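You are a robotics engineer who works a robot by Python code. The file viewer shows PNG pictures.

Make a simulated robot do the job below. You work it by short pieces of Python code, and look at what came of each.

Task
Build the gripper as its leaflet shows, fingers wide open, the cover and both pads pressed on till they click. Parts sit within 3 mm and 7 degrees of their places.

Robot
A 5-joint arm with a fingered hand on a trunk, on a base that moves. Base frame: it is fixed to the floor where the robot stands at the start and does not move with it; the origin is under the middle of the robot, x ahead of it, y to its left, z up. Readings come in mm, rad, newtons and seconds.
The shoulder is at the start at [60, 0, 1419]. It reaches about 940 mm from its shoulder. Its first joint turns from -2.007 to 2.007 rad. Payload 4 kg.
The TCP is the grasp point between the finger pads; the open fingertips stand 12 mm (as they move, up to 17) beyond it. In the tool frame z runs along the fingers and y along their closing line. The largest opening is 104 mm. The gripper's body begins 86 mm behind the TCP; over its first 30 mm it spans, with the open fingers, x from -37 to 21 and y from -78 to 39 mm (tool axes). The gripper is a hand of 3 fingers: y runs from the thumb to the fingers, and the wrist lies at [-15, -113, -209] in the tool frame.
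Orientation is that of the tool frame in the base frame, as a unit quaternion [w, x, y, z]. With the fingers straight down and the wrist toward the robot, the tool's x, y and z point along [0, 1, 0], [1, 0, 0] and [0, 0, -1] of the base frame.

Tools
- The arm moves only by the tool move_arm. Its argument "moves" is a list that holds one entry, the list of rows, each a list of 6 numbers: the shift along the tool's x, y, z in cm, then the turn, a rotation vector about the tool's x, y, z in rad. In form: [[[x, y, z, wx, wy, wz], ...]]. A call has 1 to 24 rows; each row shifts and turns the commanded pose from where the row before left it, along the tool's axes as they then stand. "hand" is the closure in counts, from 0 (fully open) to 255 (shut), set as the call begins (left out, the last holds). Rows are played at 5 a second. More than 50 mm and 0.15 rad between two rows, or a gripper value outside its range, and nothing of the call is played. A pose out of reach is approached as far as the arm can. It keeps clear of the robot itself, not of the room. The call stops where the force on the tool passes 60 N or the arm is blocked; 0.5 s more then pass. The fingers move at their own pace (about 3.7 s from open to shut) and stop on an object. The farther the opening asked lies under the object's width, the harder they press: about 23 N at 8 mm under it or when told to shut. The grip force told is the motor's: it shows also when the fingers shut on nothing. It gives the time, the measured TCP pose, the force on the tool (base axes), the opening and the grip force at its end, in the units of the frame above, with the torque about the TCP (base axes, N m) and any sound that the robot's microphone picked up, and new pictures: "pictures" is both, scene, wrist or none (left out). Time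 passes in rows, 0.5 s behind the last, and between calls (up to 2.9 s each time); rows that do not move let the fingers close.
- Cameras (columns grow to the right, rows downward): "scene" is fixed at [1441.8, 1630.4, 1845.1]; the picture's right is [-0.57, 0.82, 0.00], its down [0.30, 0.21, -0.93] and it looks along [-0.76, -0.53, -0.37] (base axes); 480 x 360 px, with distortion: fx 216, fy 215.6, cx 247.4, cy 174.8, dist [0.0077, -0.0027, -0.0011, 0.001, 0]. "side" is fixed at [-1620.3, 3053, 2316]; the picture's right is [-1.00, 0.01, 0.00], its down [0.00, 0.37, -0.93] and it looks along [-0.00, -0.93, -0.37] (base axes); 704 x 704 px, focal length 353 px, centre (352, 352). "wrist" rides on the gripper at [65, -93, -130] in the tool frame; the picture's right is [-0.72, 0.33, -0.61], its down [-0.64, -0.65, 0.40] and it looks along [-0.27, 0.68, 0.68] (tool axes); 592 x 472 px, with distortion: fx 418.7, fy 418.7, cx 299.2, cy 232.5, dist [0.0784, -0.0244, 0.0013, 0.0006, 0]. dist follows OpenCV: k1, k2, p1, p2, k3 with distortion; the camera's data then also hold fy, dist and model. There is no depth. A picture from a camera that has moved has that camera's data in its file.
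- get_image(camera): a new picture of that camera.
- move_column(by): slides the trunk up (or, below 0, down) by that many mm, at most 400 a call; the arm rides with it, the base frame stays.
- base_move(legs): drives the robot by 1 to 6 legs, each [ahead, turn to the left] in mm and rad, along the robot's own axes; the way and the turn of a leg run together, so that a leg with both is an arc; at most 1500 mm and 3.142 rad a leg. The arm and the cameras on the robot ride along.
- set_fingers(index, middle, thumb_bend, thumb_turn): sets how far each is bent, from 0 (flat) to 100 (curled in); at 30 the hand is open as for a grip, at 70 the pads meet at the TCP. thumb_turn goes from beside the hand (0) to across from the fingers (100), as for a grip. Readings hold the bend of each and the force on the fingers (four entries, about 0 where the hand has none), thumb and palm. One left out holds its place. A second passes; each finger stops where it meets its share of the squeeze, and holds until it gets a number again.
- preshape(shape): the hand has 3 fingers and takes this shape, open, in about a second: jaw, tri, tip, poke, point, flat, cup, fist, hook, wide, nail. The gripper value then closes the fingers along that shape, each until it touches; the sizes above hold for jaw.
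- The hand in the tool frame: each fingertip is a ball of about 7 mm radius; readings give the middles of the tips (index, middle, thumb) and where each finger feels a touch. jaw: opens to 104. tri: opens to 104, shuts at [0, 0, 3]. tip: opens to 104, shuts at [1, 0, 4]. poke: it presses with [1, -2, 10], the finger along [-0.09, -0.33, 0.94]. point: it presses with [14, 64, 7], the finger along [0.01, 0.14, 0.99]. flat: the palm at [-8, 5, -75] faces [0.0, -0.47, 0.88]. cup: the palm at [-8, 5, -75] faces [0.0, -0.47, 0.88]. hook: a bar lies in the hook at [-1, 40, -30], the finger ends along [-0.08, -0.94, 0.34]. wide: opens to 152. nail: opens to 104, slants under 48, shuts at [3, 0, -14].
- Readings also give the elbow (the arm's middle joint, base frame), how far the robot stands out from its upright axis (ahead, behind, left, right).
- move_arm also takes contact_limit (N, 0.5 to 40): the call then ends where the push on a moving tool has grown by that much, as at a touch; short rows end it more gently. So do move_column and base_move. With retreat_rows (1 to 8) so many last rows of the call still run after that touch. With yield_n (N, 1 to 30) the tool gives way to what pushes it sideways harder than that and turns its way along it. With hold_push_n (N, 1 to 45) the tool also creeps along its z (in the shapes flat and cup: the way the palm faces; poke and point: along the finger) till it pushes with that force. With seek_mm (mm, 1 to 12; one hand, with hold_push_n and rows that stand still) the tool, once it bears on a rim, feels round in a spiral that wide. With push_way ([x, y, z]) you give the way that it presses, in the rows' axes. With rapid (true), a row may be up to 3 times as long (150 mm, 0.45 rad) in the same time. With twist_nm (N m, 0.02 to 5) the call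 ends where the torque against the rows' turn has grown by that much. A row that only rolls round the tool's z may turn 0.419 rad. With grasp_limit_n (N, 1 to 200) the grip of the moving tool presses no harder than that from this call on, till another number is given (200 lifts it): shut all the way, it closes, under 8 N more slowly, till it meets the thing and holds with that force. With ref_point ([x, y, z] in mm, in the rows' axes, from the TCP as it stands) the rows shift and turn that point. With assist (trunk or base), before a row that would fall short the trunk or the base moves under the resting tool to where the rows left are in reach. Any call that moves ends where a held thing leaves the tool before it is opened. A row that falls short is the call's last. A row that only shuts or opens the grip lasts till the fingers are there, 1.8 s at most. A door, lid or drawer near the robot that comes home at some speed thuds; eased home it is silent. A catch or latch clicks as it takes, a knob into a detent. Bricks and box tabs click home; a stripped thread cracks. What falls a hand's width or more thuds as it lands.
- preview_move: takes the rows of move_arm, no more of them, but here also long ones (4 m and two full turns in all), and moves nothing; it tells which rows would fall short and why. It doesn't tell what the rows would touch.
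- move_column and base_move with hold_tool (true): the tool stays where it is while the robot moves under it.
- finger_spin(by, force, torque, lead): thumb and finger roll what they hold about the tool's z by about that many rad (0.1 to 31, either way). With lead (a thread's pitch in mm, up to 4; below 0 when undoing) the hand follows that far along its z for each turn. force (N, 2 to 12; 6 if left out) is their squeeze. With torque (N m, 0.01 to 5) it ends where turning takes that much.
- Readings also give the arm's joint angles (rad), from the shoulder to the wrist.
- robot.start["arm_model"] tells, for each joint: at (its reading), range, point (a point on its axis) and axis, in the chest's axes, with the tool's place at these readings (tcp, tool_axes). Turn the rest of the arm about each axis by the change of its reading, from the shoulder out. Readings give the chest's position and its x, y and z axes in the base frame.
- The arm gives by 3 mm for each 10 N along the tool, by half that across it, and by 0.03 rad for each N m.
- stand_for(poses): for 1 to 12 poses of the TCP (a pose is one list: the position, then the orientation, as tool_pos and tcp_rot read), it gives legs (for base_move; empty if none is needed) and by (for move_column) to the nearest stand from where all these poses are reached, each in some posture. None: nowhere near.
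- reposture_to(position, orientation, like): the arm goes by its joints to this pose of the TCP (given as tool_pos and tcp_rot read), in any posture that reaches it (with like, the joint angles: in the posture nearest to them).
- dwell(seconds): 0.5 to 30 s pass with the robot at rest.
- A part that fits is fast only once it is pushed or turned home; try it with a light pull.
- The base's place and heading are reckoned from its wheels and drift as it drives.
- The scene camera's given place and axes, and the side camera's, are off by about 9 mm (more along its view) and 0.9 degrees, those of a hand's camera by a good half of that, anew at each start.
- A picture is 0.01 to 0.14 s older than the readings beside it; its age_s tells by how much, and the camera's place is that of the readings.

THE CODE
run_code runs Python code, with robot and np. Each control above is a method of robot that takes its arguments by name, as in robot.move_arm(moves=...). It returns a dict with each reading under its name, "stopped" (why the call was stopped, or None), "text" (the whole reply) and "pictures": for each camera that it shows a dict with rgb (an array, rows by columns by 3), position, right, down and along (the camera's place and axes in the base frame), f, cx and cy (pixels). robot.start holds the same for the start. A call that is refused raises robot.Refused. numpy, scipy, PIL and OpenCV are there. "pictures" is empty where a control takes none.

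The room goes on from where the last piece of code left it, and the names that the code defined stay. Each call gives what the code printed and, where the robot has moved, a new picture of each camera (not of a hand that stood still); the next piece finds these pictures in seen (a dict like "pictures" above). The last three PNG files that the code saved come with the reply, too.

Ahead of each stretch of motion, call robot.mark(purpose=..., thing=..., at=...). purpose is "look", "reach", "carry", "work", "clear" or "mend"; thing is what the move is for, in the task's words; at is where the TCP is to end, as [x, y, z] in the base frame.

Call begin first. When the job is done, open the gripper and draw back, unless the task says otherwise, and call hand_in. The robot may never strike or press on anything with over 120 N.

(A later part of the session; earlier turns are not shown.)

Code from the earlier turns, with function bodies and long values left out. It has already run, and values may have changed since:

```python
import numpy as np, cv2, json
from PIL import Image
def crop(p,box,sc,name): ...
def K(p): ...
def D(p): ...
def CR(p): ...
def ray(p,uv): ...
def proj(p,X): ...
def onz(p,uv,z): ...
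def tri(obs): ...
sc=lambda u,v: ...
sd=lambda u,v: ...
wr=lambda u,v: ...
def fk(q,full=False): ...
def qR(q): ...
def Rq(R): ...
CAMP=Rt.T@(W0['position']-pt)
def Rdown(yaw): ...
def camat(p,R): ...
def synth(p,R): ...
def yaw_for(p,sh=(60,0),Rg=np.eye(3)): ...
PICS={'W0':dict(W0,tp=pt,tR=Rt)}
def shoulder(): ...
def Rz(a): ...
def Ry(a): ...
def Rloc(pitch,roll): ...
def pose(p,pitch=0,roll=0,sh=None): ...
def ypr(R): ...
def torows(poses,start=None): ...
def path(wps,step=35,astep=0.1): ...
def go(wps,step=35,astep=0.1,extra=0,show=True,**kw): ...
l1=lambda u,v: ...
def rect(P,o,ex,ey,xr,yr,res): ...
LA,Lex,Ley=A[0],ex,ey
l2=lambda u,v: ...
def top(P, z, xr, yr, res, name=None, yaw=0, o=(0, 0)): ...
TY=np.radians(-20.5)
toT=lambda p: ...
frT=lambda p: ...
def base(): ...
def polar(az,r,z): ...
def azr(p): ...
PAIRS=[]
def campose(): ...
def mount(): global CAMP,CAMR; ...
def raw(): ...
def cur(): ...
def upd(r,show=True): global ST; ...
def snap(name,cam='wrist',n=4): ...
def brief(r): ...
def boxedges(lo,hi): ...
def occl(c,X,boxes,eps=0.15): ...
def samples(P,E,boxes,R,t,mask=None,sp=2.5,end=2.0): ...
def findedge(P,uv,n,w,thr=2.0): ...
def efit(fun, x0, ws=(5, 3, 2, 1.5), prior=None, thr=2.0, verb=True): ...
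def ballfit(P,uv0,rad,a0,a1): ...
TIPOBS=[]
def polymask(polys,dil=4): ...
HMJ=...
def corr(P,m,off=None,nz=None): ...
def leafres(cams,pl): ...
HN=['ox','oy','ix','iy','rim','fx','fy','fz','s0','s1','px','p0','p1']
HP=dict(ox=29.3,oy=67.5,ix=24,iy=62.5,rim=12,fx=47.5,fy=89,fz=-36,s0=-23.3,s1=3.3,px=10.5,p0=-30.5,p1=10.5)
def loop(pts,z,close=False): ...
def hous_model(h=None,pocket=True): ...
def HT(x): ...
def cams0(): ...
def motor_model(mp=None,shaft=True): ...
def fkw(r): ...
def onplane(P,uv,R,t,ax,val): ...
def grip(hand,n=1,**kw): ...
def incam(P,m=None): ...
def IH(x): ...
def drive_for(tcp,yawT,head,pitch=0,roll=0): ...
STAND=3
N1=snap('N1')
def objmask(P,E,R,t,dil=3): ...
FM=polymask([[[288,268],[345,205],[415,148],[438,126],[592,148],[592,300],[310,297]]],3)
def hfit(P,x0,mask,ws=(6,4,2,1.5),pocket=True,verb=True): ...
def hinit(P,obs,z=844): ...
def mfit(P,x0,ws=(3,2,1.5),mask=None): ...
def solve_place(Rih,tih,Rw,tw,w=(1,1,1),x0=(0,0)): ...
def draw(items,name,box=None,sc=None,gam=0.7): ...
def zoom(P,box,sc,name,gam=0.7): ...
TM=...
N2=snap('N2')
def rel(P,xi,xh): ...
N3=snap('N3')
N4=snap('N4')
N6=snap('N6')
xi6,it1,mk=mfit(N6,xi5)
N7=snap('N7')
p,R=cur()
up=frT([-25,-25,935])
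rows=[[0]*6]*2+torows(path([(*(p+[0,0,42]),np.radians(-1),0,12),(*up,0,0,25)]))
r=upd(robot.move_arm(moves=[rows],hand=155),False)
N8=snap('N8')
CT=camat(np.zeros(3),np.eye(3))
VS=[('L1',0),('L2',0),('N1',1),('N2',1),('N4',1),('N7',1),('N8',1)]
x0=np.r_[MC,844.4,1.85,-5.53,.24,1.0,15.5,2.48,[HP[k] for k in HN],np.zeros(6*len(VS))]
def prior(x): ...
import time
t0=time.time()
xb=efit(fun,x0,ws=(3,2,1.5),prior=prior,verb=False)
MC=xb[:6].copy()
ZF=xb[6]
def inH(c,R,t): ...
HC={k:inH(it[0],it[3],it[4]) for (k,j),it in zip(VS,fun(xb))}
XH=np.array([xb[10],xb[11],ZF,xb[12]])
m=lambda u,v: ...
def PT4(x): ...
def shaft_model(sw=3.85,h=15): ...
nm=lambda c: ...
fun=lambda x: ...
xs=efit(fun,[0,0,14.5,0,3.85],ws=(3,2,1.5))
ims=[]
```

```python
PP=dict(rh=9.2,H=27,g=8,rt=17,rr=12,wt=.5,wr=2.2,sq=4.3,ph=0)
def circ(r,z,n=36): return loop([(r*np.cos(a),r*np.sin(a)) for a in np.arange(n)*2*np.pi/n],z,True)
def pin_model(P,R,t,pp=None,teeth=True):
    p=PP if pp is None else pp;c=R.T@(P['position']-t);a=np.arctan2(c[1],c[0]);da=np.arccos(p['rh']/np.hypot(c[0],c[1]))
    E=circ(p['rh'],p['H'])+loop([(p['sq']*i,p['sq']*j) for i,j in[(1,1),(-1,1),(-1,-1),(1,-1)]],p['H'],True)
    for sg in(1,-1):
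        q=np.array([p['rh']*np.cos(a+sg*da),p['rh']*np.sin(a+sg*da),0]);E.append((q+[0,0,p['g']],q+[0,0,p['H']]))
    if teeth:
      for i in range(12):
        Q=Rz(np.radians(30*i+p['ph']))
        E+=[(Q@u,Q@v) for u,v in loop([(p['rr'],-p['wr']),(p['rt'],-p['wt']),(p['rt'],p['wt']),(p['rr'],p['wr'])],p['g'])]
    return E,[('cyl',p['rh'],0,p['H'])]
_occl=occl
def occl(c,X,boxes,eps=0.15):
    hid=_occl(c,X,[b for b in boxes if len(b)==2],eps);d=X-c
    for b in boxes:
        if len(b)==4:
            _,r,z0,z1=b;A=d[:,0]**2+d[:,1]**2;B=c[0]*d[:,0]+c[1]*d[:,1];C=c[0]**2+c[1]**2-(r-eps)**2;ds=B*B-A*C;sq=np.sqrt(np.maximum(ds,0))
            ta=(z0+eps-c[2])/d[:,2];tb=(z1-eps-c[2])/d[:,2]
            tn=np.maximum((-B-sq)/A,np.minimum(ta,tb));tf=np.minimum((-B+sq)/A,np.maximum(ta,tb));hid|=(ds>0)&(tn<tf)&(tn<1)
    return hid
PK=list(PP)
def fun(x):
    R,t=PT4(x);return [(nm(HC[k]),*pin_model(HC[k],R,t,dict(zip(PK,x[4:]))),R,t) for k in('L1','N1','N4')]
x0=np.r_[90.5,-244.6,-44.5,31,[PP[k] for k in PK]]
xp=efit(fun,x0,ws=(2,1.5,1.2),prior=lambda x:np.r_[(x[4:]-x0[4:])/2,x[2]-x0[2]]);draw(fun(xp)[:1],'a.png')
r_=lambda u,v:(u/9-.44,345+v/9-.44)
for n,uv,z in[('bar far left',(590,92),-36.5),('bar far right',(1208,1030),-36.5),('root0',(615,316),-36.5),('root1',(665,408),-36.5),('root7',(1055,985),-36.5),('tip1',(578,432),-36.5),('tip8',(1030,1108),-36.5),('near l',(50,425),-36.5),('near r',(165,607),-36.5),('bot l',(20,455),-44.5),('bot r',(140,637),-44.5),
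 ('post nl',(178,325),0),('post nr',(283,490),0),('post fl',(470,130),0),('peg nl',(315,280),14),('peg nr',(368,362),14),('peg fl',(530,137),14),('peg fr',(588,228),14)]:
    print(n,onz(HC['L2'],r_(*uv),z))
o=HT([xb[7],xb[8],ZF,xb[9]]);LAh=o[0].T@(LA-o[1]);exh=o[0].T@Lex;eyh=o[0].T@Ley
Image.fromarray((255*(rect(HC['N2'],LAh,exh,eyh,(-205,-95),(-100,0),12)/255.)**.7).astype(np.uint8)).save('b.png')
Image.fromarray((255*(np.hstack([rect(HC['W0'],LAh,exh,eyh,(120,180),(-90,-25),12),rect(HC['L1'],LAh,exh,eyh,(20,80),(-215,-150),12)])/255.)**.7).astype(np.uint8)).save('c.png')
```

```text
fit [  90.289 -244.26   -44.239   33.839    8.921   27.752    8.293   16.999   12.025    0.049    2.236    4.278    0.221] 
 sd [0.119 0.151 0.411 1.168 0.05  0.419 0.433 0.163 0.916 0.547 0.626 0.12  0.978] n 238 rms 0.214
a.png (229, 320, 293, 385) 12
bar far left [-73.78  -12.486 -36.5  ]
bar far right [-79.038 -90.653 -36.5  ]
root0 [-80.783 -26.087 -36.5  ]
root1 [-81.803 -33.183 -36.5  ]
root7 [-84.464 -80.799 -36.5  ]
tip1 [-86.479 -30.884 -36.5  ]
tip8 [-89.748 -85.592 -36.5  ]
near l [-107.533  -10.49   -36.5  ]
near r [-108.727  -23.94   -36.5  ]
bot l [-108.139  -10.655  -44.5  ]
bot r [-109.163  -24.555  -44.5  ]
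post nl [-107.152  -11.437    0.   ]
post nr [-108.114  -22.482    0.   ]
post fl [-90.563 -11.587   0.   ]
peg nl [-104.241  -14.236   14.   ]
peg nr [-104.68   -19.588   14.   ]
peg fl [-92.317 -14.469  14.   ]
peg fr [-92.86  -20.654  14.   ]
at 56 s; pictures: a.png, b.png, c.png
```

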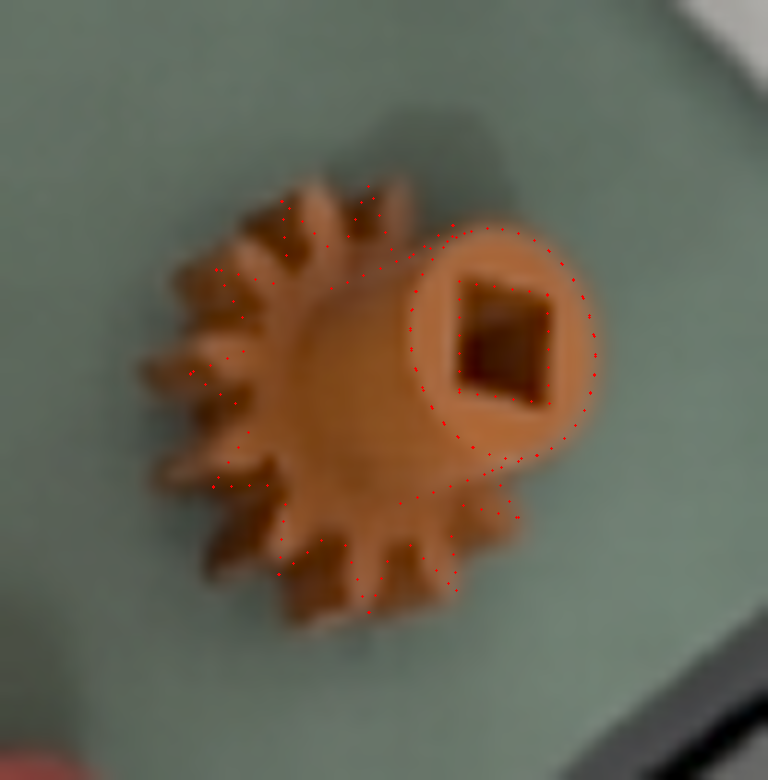

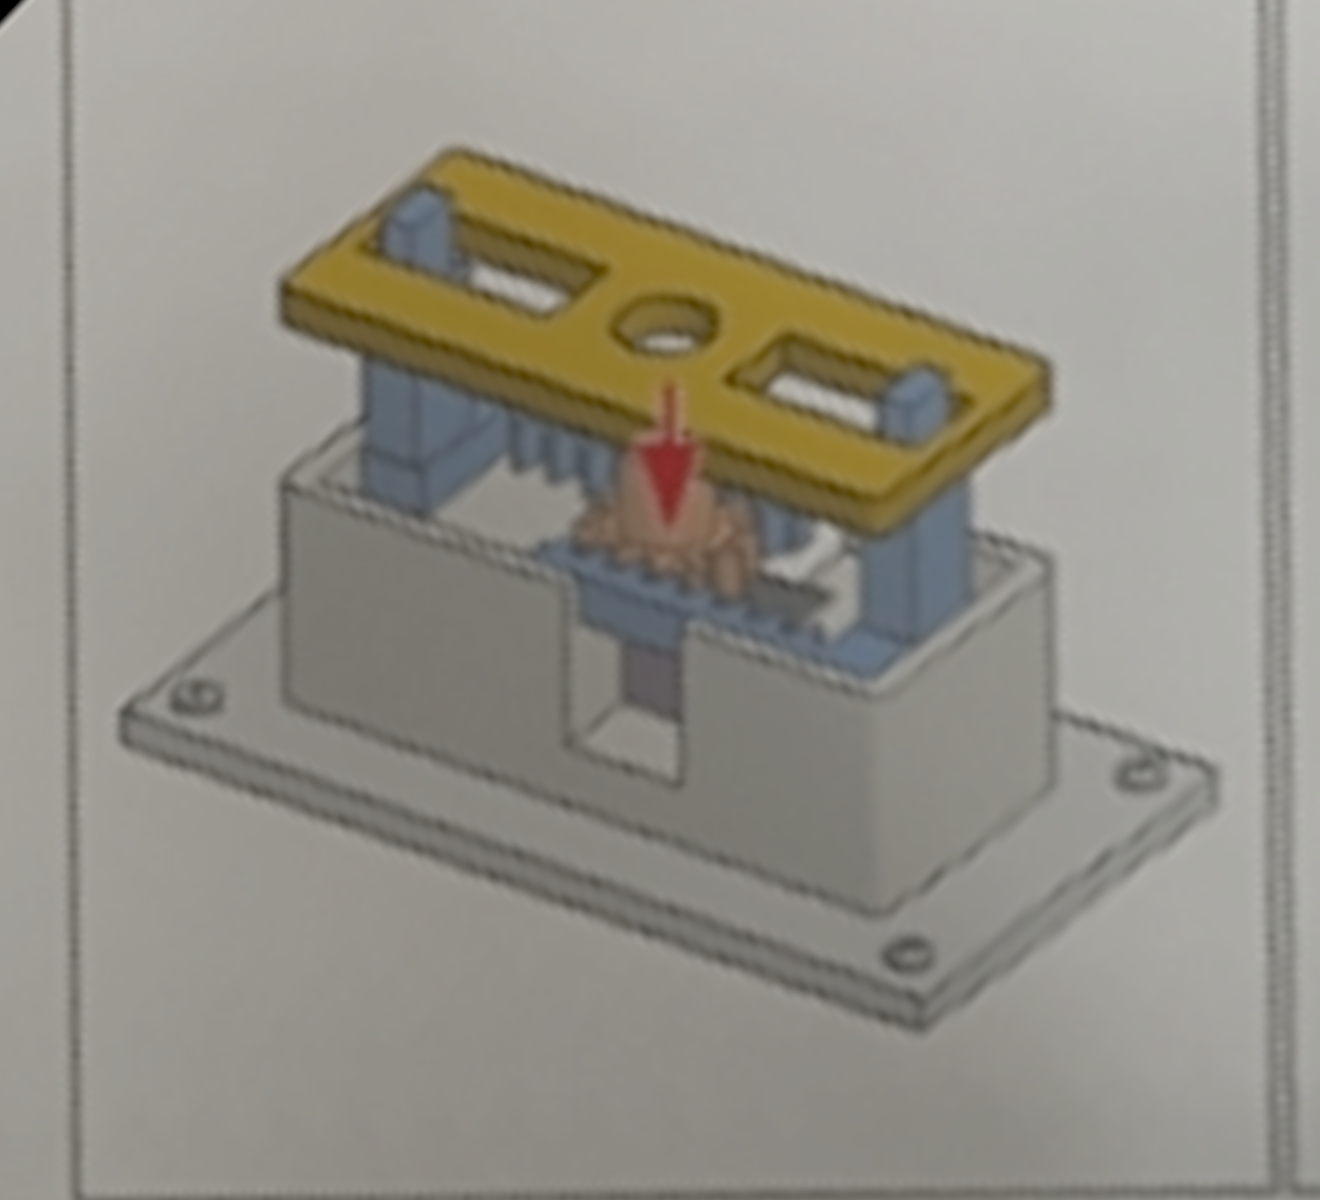

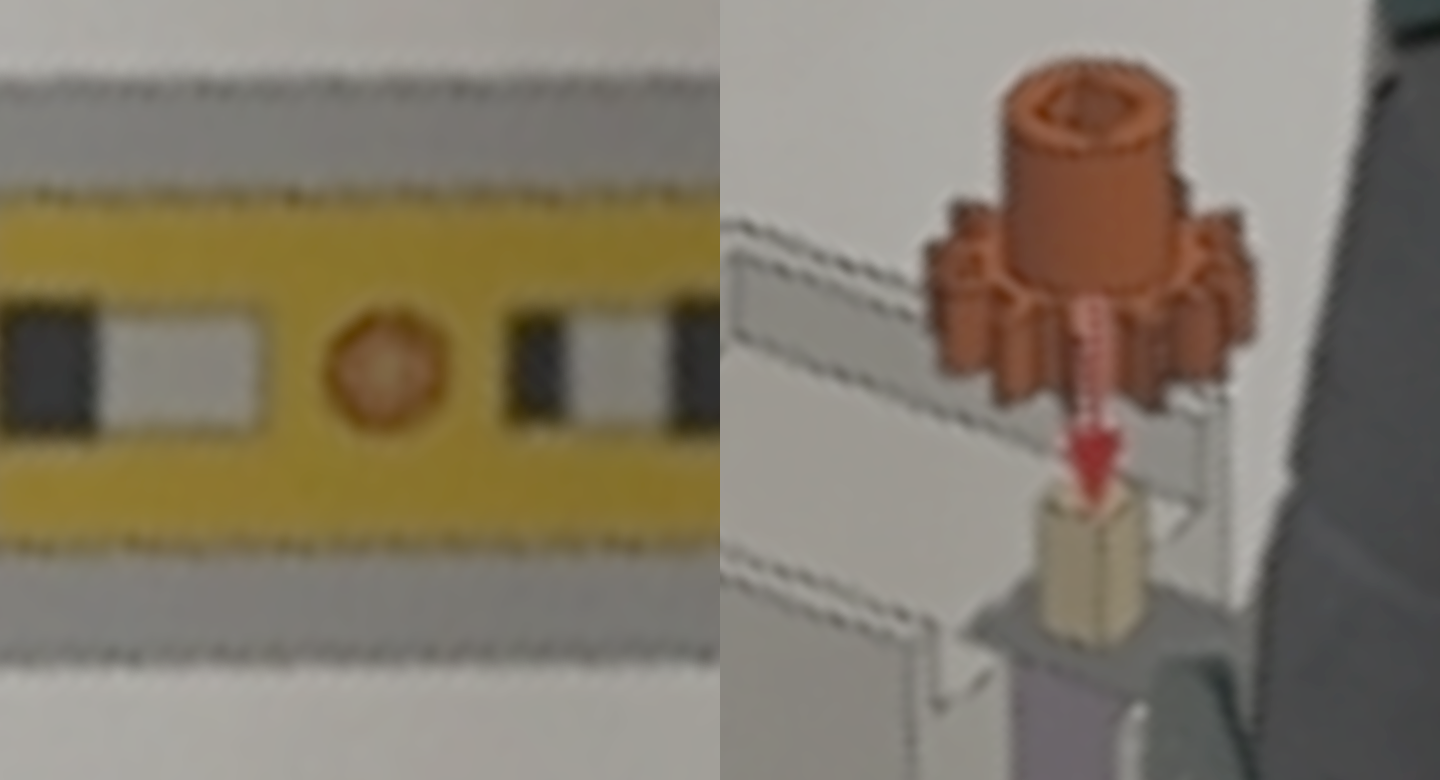

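```python
PP.update(rh=9,H=28,g=8,rt=17.2,rr=12,wt=.3,wr=2.25,sq=4.3,ph=0)
def H2W(p): Rh,th=HT(XH);return th+Rh@np.array(p,float)
def W2H(p): Rh,th=HT(XH);return Rh.T@(np.array(p,float)-th)
def mark(purpose,thing,at): robot.mark(purpose=purpose,thing=thing,at=[float(round(v,1)) for v in at[:3]])
def drive(legs):
    global STAND
    r=upd(robot.base_move(legs=[[float(a),float(b)] for a,b in legs]),False);STAND+=1;brief(r);print('base H',W2H([*base()[:2],0])[:2],np.degrees(base()[2]-TY)-XH[3],'shoulder H',W2H(shoulder()));return r
g=H2W([90.3,-244.3,-20]);mark('reach','pinion',g)
turn=np.radians(7);d=drive_for(g,XH[3]+31.5,base()[2]+turn/2);print(d)
drive([[d,turn]])
r=upd(robot.preshape(shape='tri'),False);brief(r)
a,r_=azr(g);print(a,r_)
go([(*polar(a-0.02,r_-55,895),0,0)],step=35,hand=150,show=False)
P1=snap('P1');crop(P1,(0,0,592,472),2.5,'a.png')
```

```text
-596.8190865453757
t 59.7 pos [ 431.222 -485.358  932.997] T [ -38.369 -559.209  932.997] ypr(T) [ 9.17  -0.218 -0.205] F [-0.1, -0.5, 0.0] Tq [-0.02, 0.01, 0.02] w 39.2 g 0.0 tips [[0.0, 27.4, 4.0], [-8.3, -4.3, -48.1], [0.3, -27.9, 3.6]] ff [0.0, 0.0, 0.1, 0.0, 0.1, 0.0] stop None
base H [-550.711 -704.212] 91.970452712085 shoulder H [-551.54  -646.031  266.256]
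t 60.6 pos [ 431.547 -485.879  933.746] T [ -37.882 -559.582  933.746] ypr(T) [ 9.055 -0.104 -0.255] F [-0.3, 0.0, -0.2] Tq [-0.02, 0.01, 0.0] w 94.0 g 0.0 tips [[8.5, 58.4, 3.3], [-8.9, 51.1, 3.4], [0.3, -57.8, 2.6]] ff [0.0, 0.1, 0.0, 0.0, 0.1, 0.0] stop None
0.24348708077213826 756.8757984400532
t 63.0 pos [ 629.606 -247.552  897.23 ] T [  64.17  -266.987  897.23 ] ypr(T) [31.841  0.152  0.034] F [-0.3, 0.0, 0.3] Tq [-0.01, -0.03, 0.02] w 42.2 g 0.0 tips [[9.2, 28.8, 4.0], [-9.3, 27.5, 3.7], [0.1, -30.0, 3.5]] ff [0.1, 0.1, 0.0, 0.0, 0.1, 0.1] stop None
at 63 s; pictures: scene, wrist, side, a.png
```

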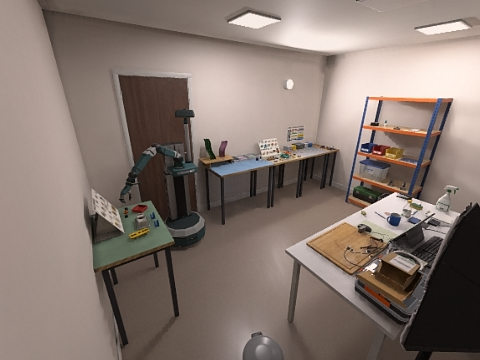

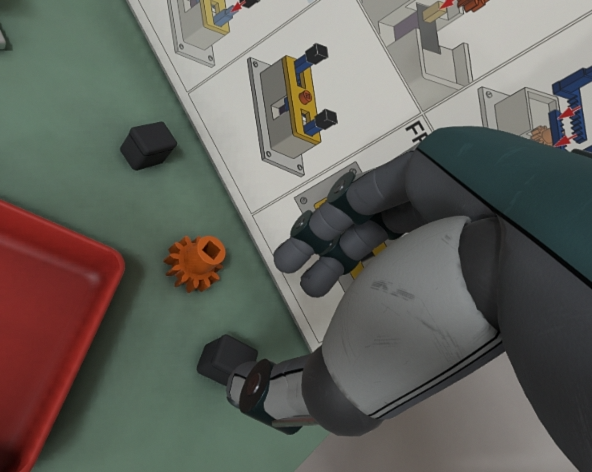

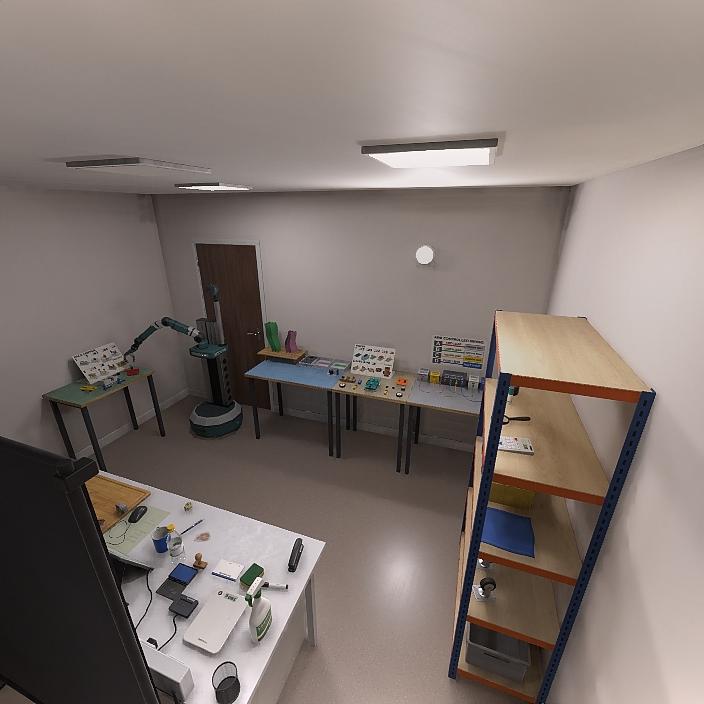

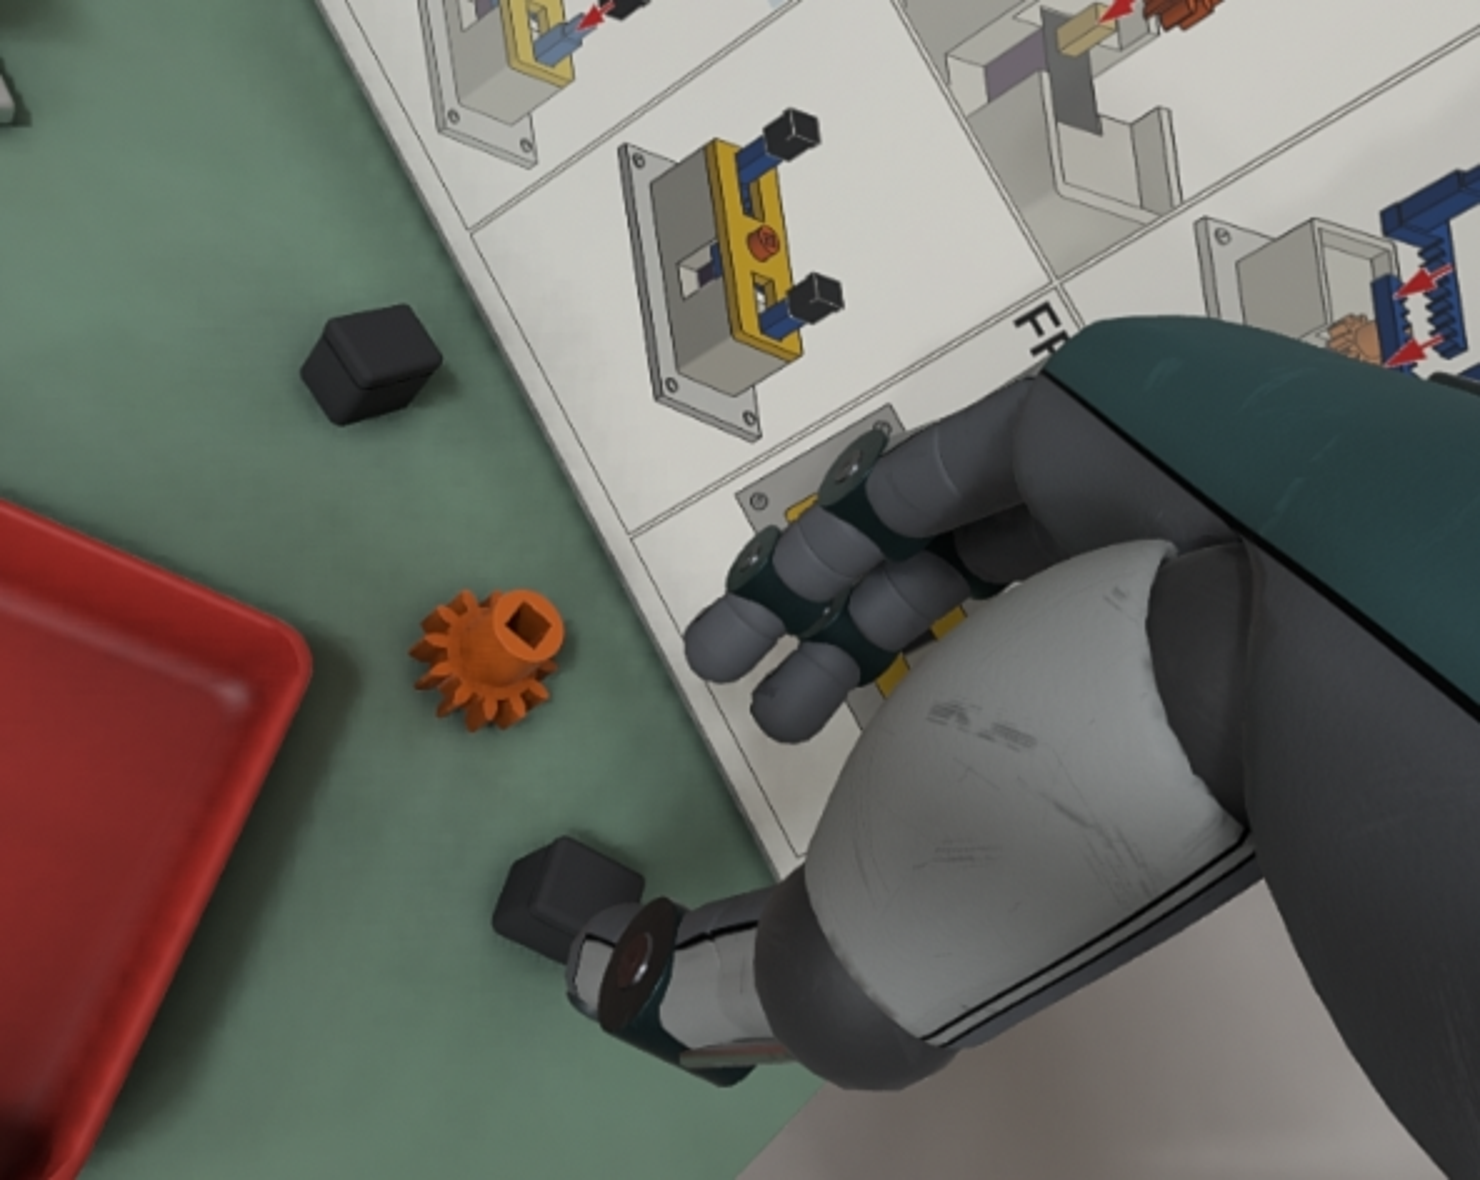

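```python
ZT=ZF-44.3
cP1=corr(P1,MC);m=lambda u,v:(u/2.5-.3,v/2.5-.3)
t0=toT(onz(cP1,m(529,624),ZT+28));print(t0,toT(g))
def fun(x):
    R,t=HT(x);return [(cP1,*pin_model(cP1,R,t,dict(zip(PK,x[4:]))),R,t)]
x0=np.r_[t0[:2],ZT,35.5,[PP[k] for k in PK]]
xp=efit(fun,x0,ws=(2,1.5,1.2),prior=lambda x:np.r_[(x[4:]-x0[4:])/1,(x[2]-x0[2])*5]);draw(fun(xp),'a.png')
gp=frT(xp[:3])+[0,0,24.5];gp=gp+pose(gp)@[0,0.5,0]
go([(*(gp+[0,0,35]),0,0,25),(*gp,0,0,12)],hand=165,show=False)
P2=snap('P2');P2['mask']=polymask([[[226,380],[236,355],[265,350],[315,345],[335,300],[420,200],[420,440],[230,410]]],3);cP2=corr(P2,MC)
def fun(x):
    R,t=HT(x);return [(cP2,*pin_model(cP2,R,t,dict(zip(PK,x[4:]))),R,t)]
x0=xp.copy();xp2=efit(fun,x0,ws=(4,3,2,1.5,1.2),prior=lambda x:np.r_[(x[4:]-x0[4:])/.5,(x[2]-x0[2])*1]);draw(fun(xp2),'b.png');print(P2['tR'].T@(frT(xp2[:3])-P2['tp']))
```

```text
[  93.215 -215.721  828.568] [ 101.313 -224.703  824.868]
fit [  93.095 -215.81   800.569   34.893    9.062   27.836    8.178   17.428   12.055    0.729    2.437    4.387    0.097] 
 sd [0.257 0.103 0.1   0.664 0.058 0.354 0.384 0.228 0.485 0.237 0.284 0.098 0.495] n 103 rms 0.197
a.png (152, 220, 239, 304) 12
t 64.6 pos [ 674.567 -210.006  822.682] T [  93.135 -216.072  822.682] ypr(T) [34.165 -0.141 -0.22 ] F [-0.6, 0.6, -0.2] Tq [-0.01, 0.01, -0.01] w 35.7 g 0.2 tips [[9.8, 24.6, 3.4], [-7.5, 25.1, 3.8], [0.0, -25.7, 2.5]] ff [0.0, 0.0, 0.0, 0.0, 0.1, 0.0] stop None
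fit [  93.516 -216.94   800.656   32.7      9.059   28.017    8.019   17.374   12.078    0.751    2.505    4.394    0.142] 
 sd [0.446 0.036 0.481 0.456 0.05  0.207 0.221 0.213 0.243 0.177 0.18  0.055 0.247] n 113 rms 0.174
b.png (216, 273, 328, 363) 11
[-0.879 -0.229 22.028]
at 65 s; pictures: scene, wrist, side, a.png, b.png
```

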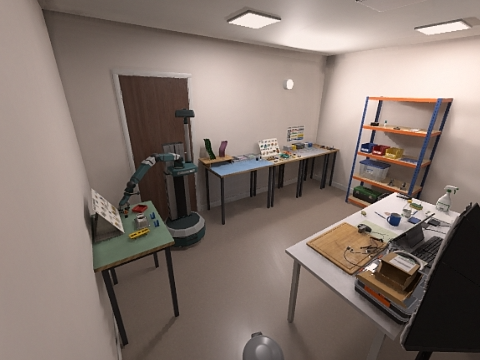

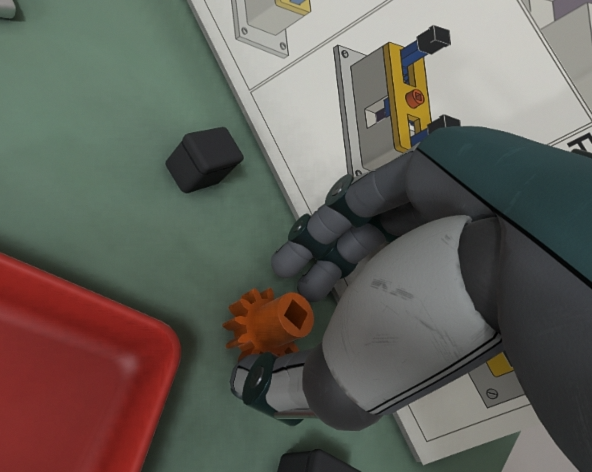

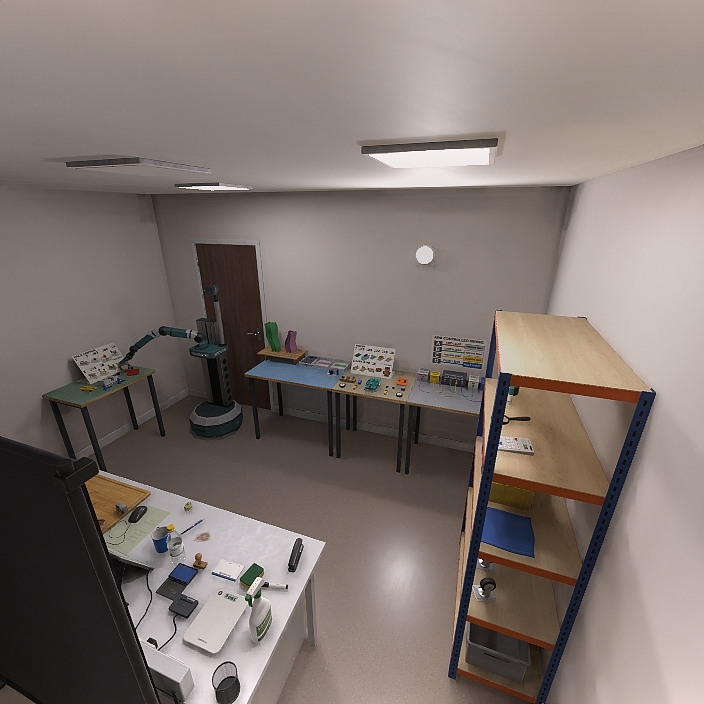

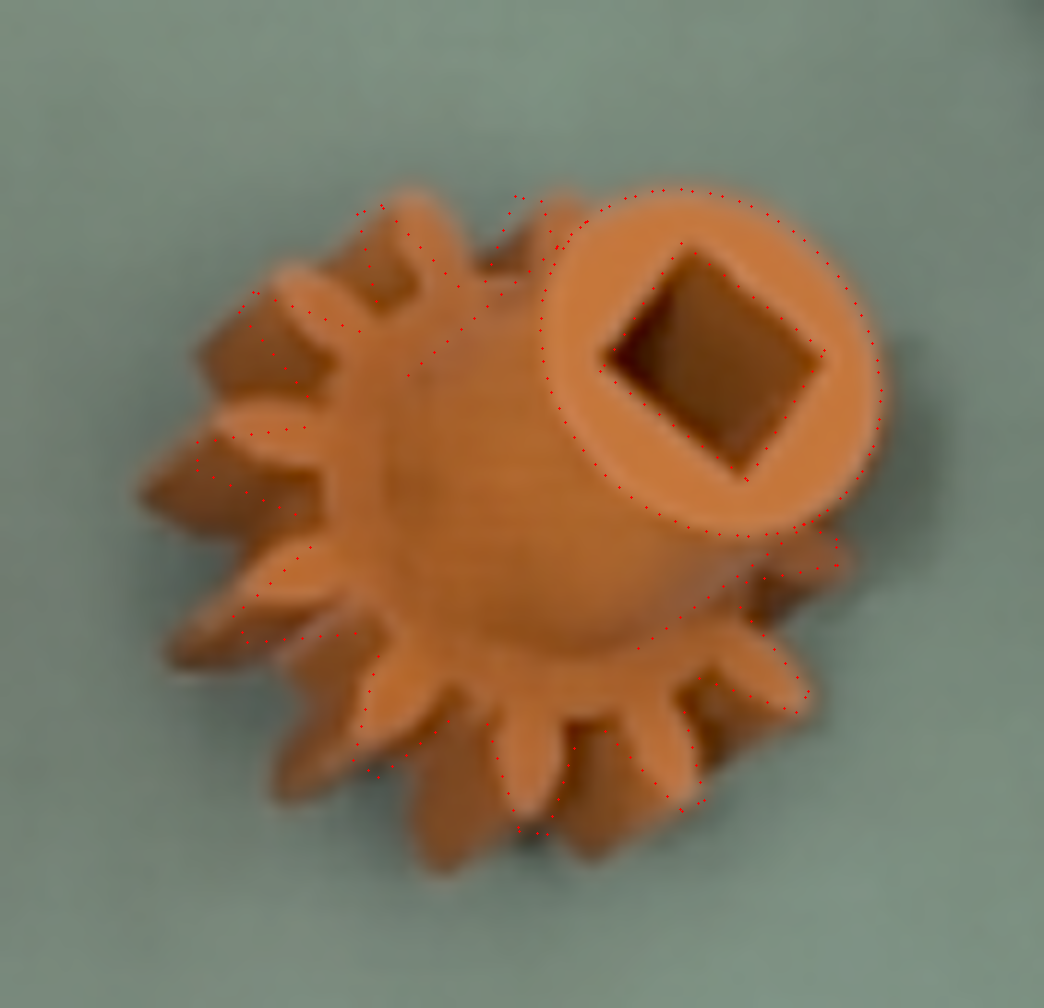

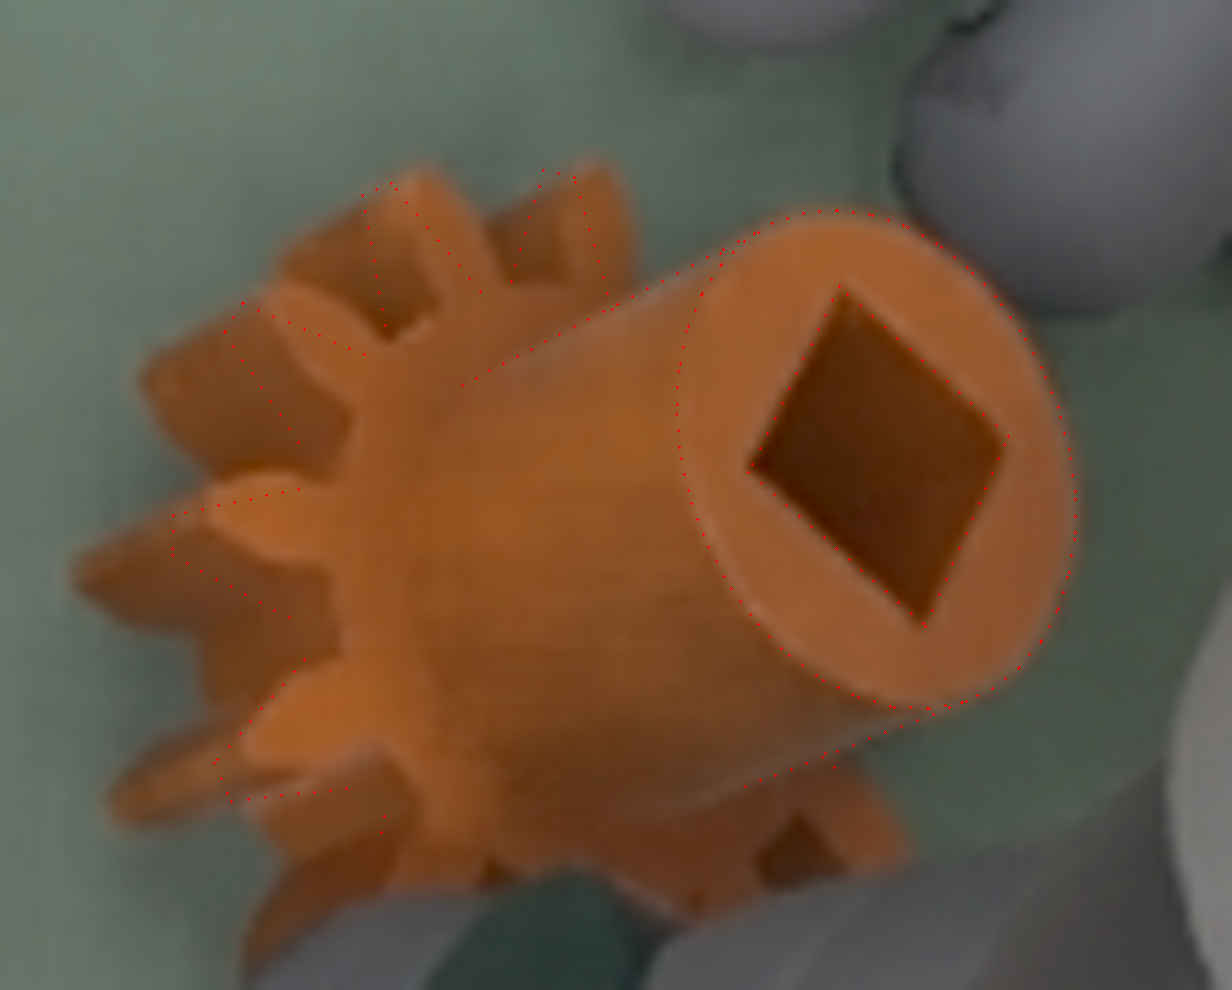

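```python
_occl2=occl
def occl(c,X,boxes,eps=0.15):
    hid=_occl2(c,X,[b for b in boxes if len(b)!=3],eps);d=X-c
    for b in boxes:
        if len(b)==3:
            poly,z0,z1=b;poly=np.array(poly);lo=poly.min(0)-1;sz=((poly.max(0)+1-lo)*10).astype(int)+1
            M=np.zeros((sz[1],sz[0]),np.uint8);cv2.fillPoly(M,[((poly-lo)*10).round().astype(np.int32)],1);M=cv2.erode(M,np.ones((5,5),np.uint8))
            for z in np.arange(z0+eps,z1-eps+1e-6,0.25):
                t=(z-c[2])/d[:,2];q=((c[:2]+d[:,:2]*t[:,None]-lo)*10).round().astype(int)
                ok=(t<1)&(q[:,0]>=0)&(q[:,1]>=0)&(q[:,0]<sz[0])&(q[:,1]<sz[1]);hid[ok]|=M[q[ok,1],q[ok,0]]>0
    return hid
PP=dict(rh=9,H=28,g=10,rt=17,rr=11.8,wt=.35,wm=1.45,wr=1.5,sq=4.35);PK=list(PP)
def pin_poly(p):
    out=[]
    for i in range(12):
        Q=Rz(np.radians(30*i))[:2,:2]
        out+=[Q@np.array(v) for v in[(p['rr'],-p['wr']),(14.5,-p['wm']),(p['rt'],-p['wt']),(p['rt'],p['wt']),(14.5,p['wm']),(p['rr'],p['wr'])]]
    return out
def pin_model(P,R,t,pp=None):
    p=PP if pp is None else pp;c=R.T@(P['position']-t);a=np.arctan2(c[1],c[0]);da=np.arccos(min(1,p['rh']/np.hypot(c[0],c[1])))
    E=circ(p['rh'],p['H'])+loop([(p['sq']*i,p['sq']*j) for i,j in[(1,1),(-1,1),(-1,-1),(1,-1)]],p['H'],True)
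    for sg in(1,-1):
        q=np.array([p['rh']*np.cos(a+sg*da),p['rh']*np.sin(a+sg*da),0]);E.append((q+[0,0,p['g']],q+[0,0,p['H']]))
    po=pin_poly(p)
    for z in(0,p['g']): E+=[e for i,e in enumerate(loop(po,z,True)) if i%6!=2]
    return E,[('cyl',p['rh'],0,p['H']),(po,0,p['g'])]
def fun(x):
    o=[]
    for c,dx in((cP1,x[0:3]),(cP2,x[3:6])):
        R,t=HT(np.r_[dx,x[6]]);o.append((c,*pin_model(c,R,t,dict(zip(PK,x[7:]))),R,t))
    return o
x0=np.r_[xp[:3],xp2[:3],32.8,[PP[k] for k in PK]]
xq=efit(fun,x0,ws=(2,1.5,1.2),prior=lambda x:np.r_[(x[7:]-x0[7:])/1,(x[2]-x0[2])*2,(x[5]-x0[5])*2]);draw(fun(xq)[1:],'a.png');PP.update(dict(zip(PK,xq[7:])))
p,R=cur();go([(*(p+R@[-1.1,0.3,-2]),0,0)],show=False)
grip(255,2,grasp_limit_n=7)
P3=snap('P3');zoom(P3,(200,240,360,400),8,'b.png')
```

```text
fit [  93.227 -215.748  800.549   93.77  -216.936  800.687   30.669    9.073   27.716    9.771   17.144   12.026    0.701    1.782    1.502    4.412] 
 sd [0.182 0.076 0.242 0.203 0.033 0.231 0.172 0.034 0.128 0.134 0.466 0.095 0.233 0.138 0.149 0.041] n 257 rms 0.143
a.png (207, 272, 328, 364) 10
t 65.1 pos [ 675.17  -210.573  825.221] T [  93.899 -216.392  825.221] ypr(T) [34.057 -0.149 -0.402] F [-0.3, -0.5, -0.1] Tq [0.03, 0.01, 0.01] w 35.7 g 0.1 tips [[9.8, 24.6, 3.4], [-7.5, 25.1, 3.8], [0.0, -25.7, 2.5]] ff [0.1, 0.0, 0.0, 0.1, 0.1, 0.0] stop None
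   mean force: [-0.23, -0.14, 0.17]
   touch: [[5.6, 8.3, 3.9], [-6.2, 8.3, 4.4], [1.2, -6.9, 2.4]]
t 66.7 pos [ 675.301 -210.496  825.171] T [  93.995 -216.274  825.171] ypr(T) [34.054 -0.119 -0.401] F [-1.2, 0.1, 0.0] Tq [-0.01, -0.02, 0.01] w 10.8 g 6.8 tips [[9.3, 12.8, 4.0], [-8.8, 12.1, 4.3], [-0.3, -13.0, 2.9]] ff [3.5, 2.8, 0.0, 0.0, 6.6, 0.0] stop None
at 67 s; pictures: scene, wrist, side, a.png, b.png
```

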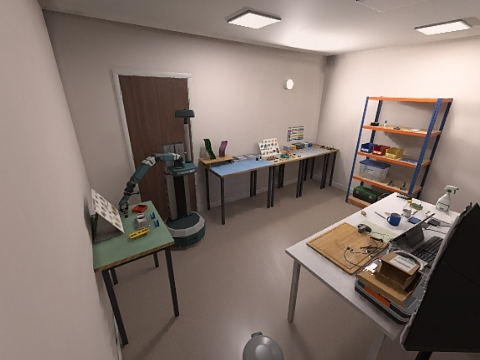

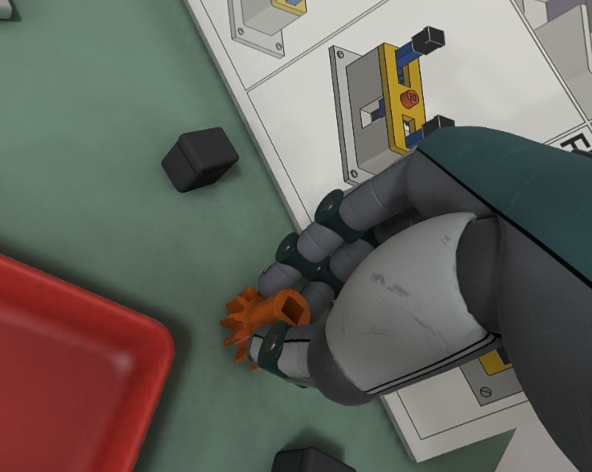

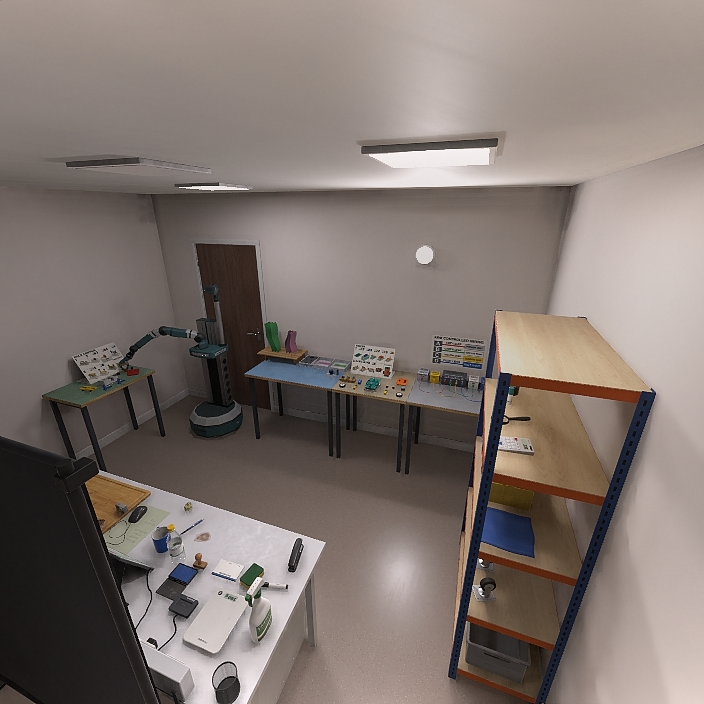

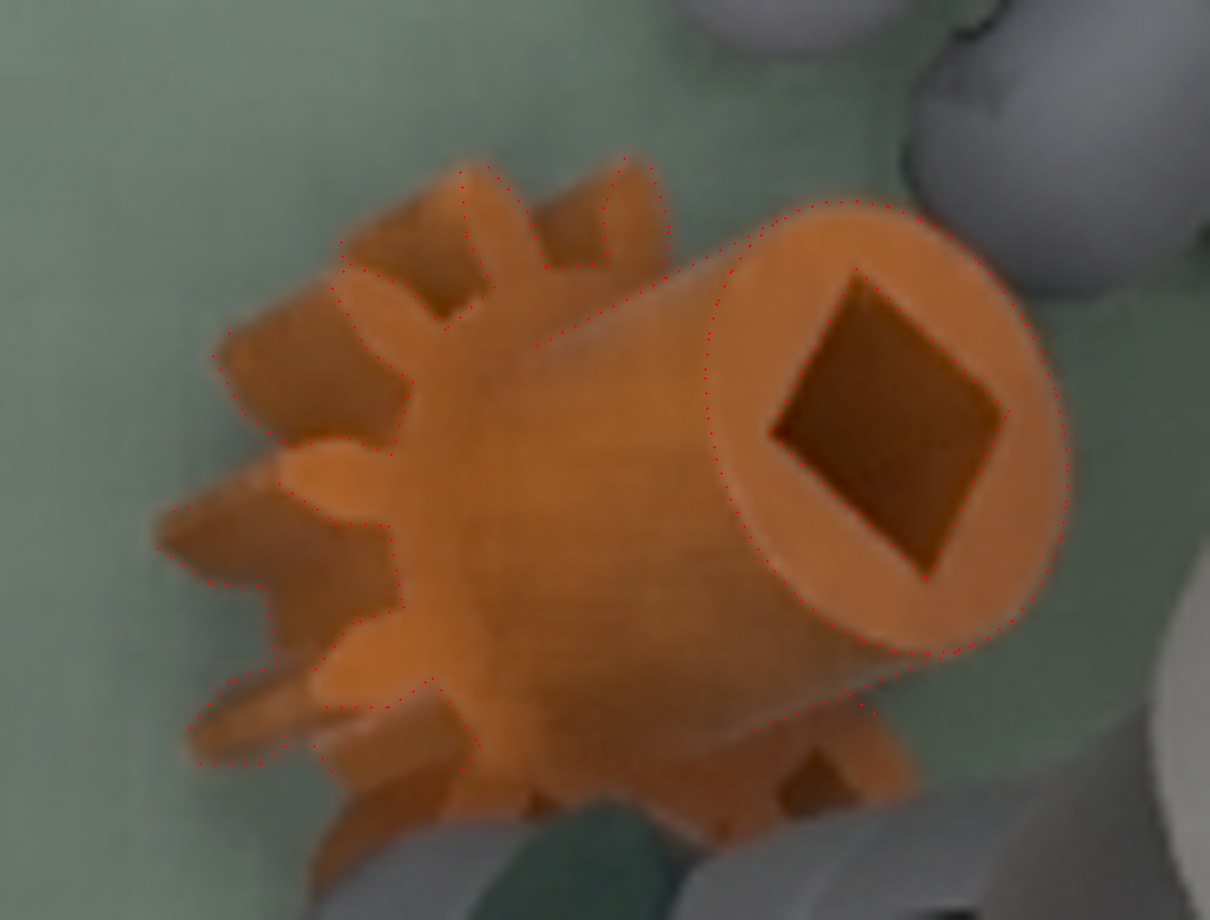

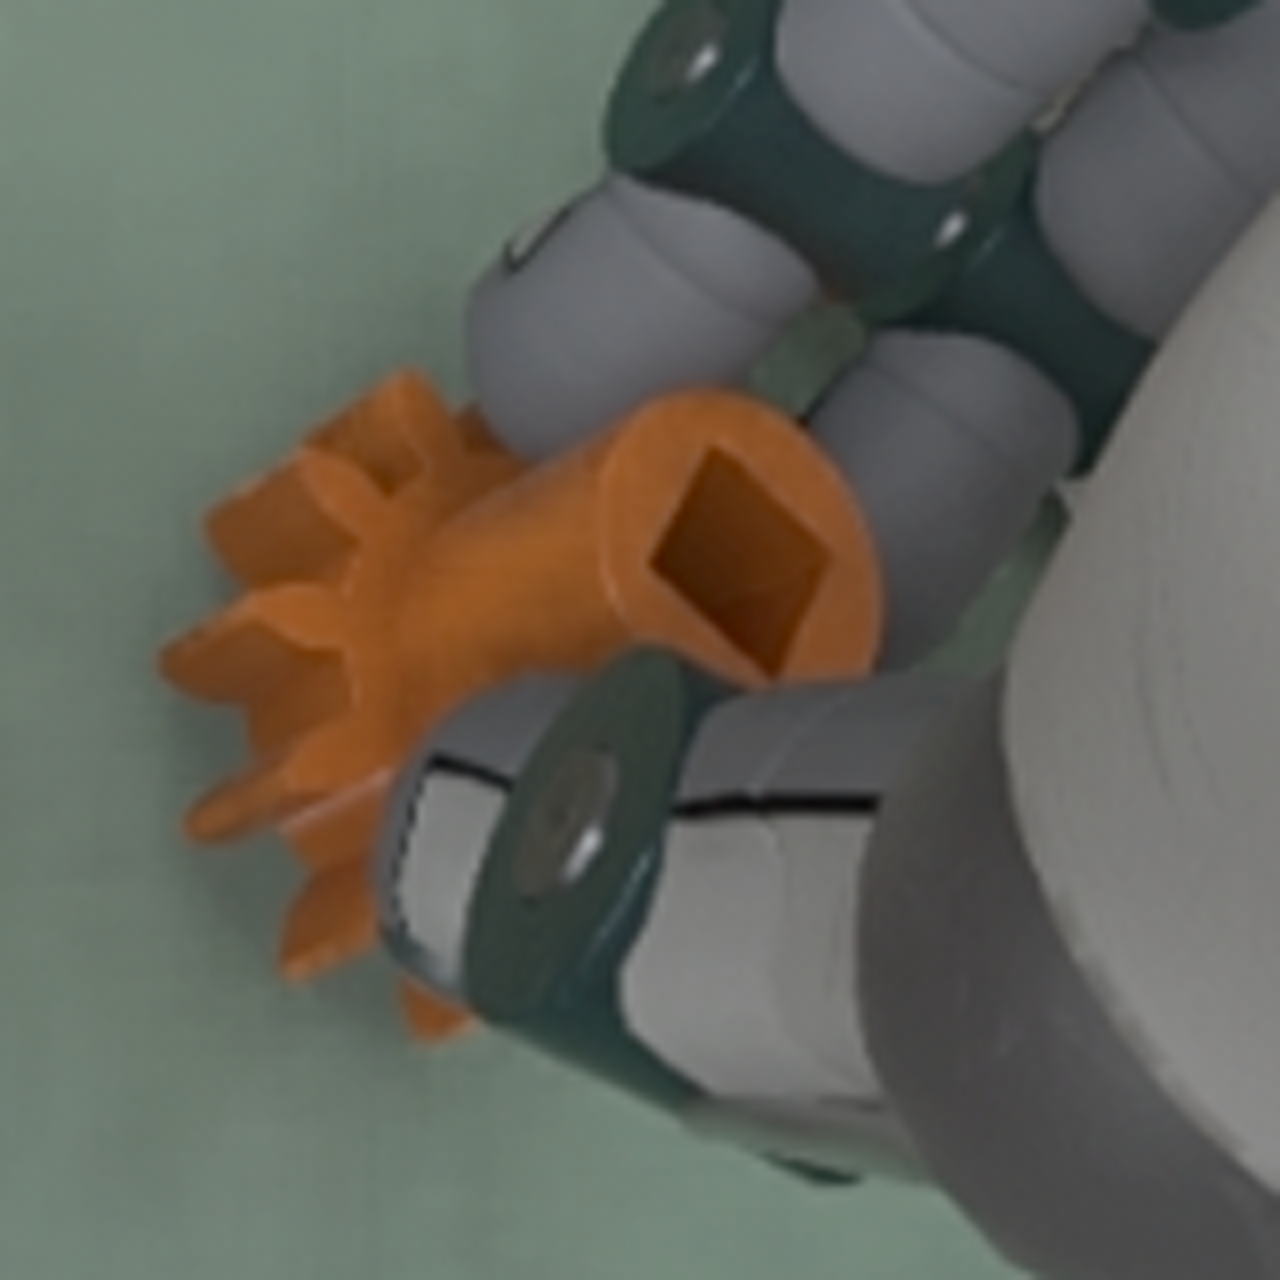

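```python
mark('carry','pinion',H2W([0,0,24]))
p,R=cur();a,r_=azr(p)
go([(*(p+[0,0,12]),0,0,6),(*polar(a,r_-15,875),0,0,20),(*polar(TY+np.radians(2.5),510,925),0,0,40)],show=False)
P4=snap('P4')
PM=polymask([[[247,352],[249,337],[257,326],[275,322],[285,321],[294,326],[325,324],[328,312],[345,280],[380,240],[592,200],[592,472],[565,472],[520,410],[503,350],[385,397],[355,408],[325,400],[310,388],[285,385],[255,365]],[[258,280],[275,262],[335,190],[415,148],[438,126],[592,148],[592,250],[330,322],[313,322],[312,305],[303,290],[290,284],[275,290],[265,297]]],2)
def pfit(P,x0,ws=(3,2,1.5,1.2),prior=None):
    c=incam(dict(P,mask=PM));fun=lambda x:[(c,*pin_model(c,*IH(x)),*IH(x))]
    x=efit(fun,x0,ws=ws,prior=prior);it=fun(x);return x,it,objmask(c,it[0][1],*IH(x))
xi,it1,mk=pfit(P3,[0,1,24.3,0,0,-3.4])
xi,it1,mk=pfit(P4,xi);draw(it1,'a.png')
```

```text
touch: [[6.5, 7.5, 3.8], [-6.3, 7.4, 3.4], [1.1, -8.5, 2.9]]
t 70.5 pos [ 429.703 -560.213  924.162] T [ -13.577 -629.855  924.162] ypr(T) [0.694 0.298 0.082] F [-0.7, -0.4, 0.4] Tq [0.02, 0.01, 0.05] w 10.7 g 6.8 tips [[9.3, 12.8, 4.0], [-8.8, 12.1, 4.3], [-0.3, -13.0, 2.9]] ff [3.6, 3.2, 0.0, 0.0, 6.9, 0.1] stop None
fit [ 0.212  0.416 23.331 -0.438  2.488 -4.542] 
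 sd [0.187 0.278 0.425 0.347 0.334 0.462] n 90 rms 0.149
fit [ 0.311  0.057 23.157 -0.487  2.251 -4.256] 
 sd [0.191 0.304 0.482 0.37  0.35  0.458] n 88 rms 0.198
a.png (203, 271, 324, 385) 10
at 71 s; pictures: scene, wrist, side, a.png
```

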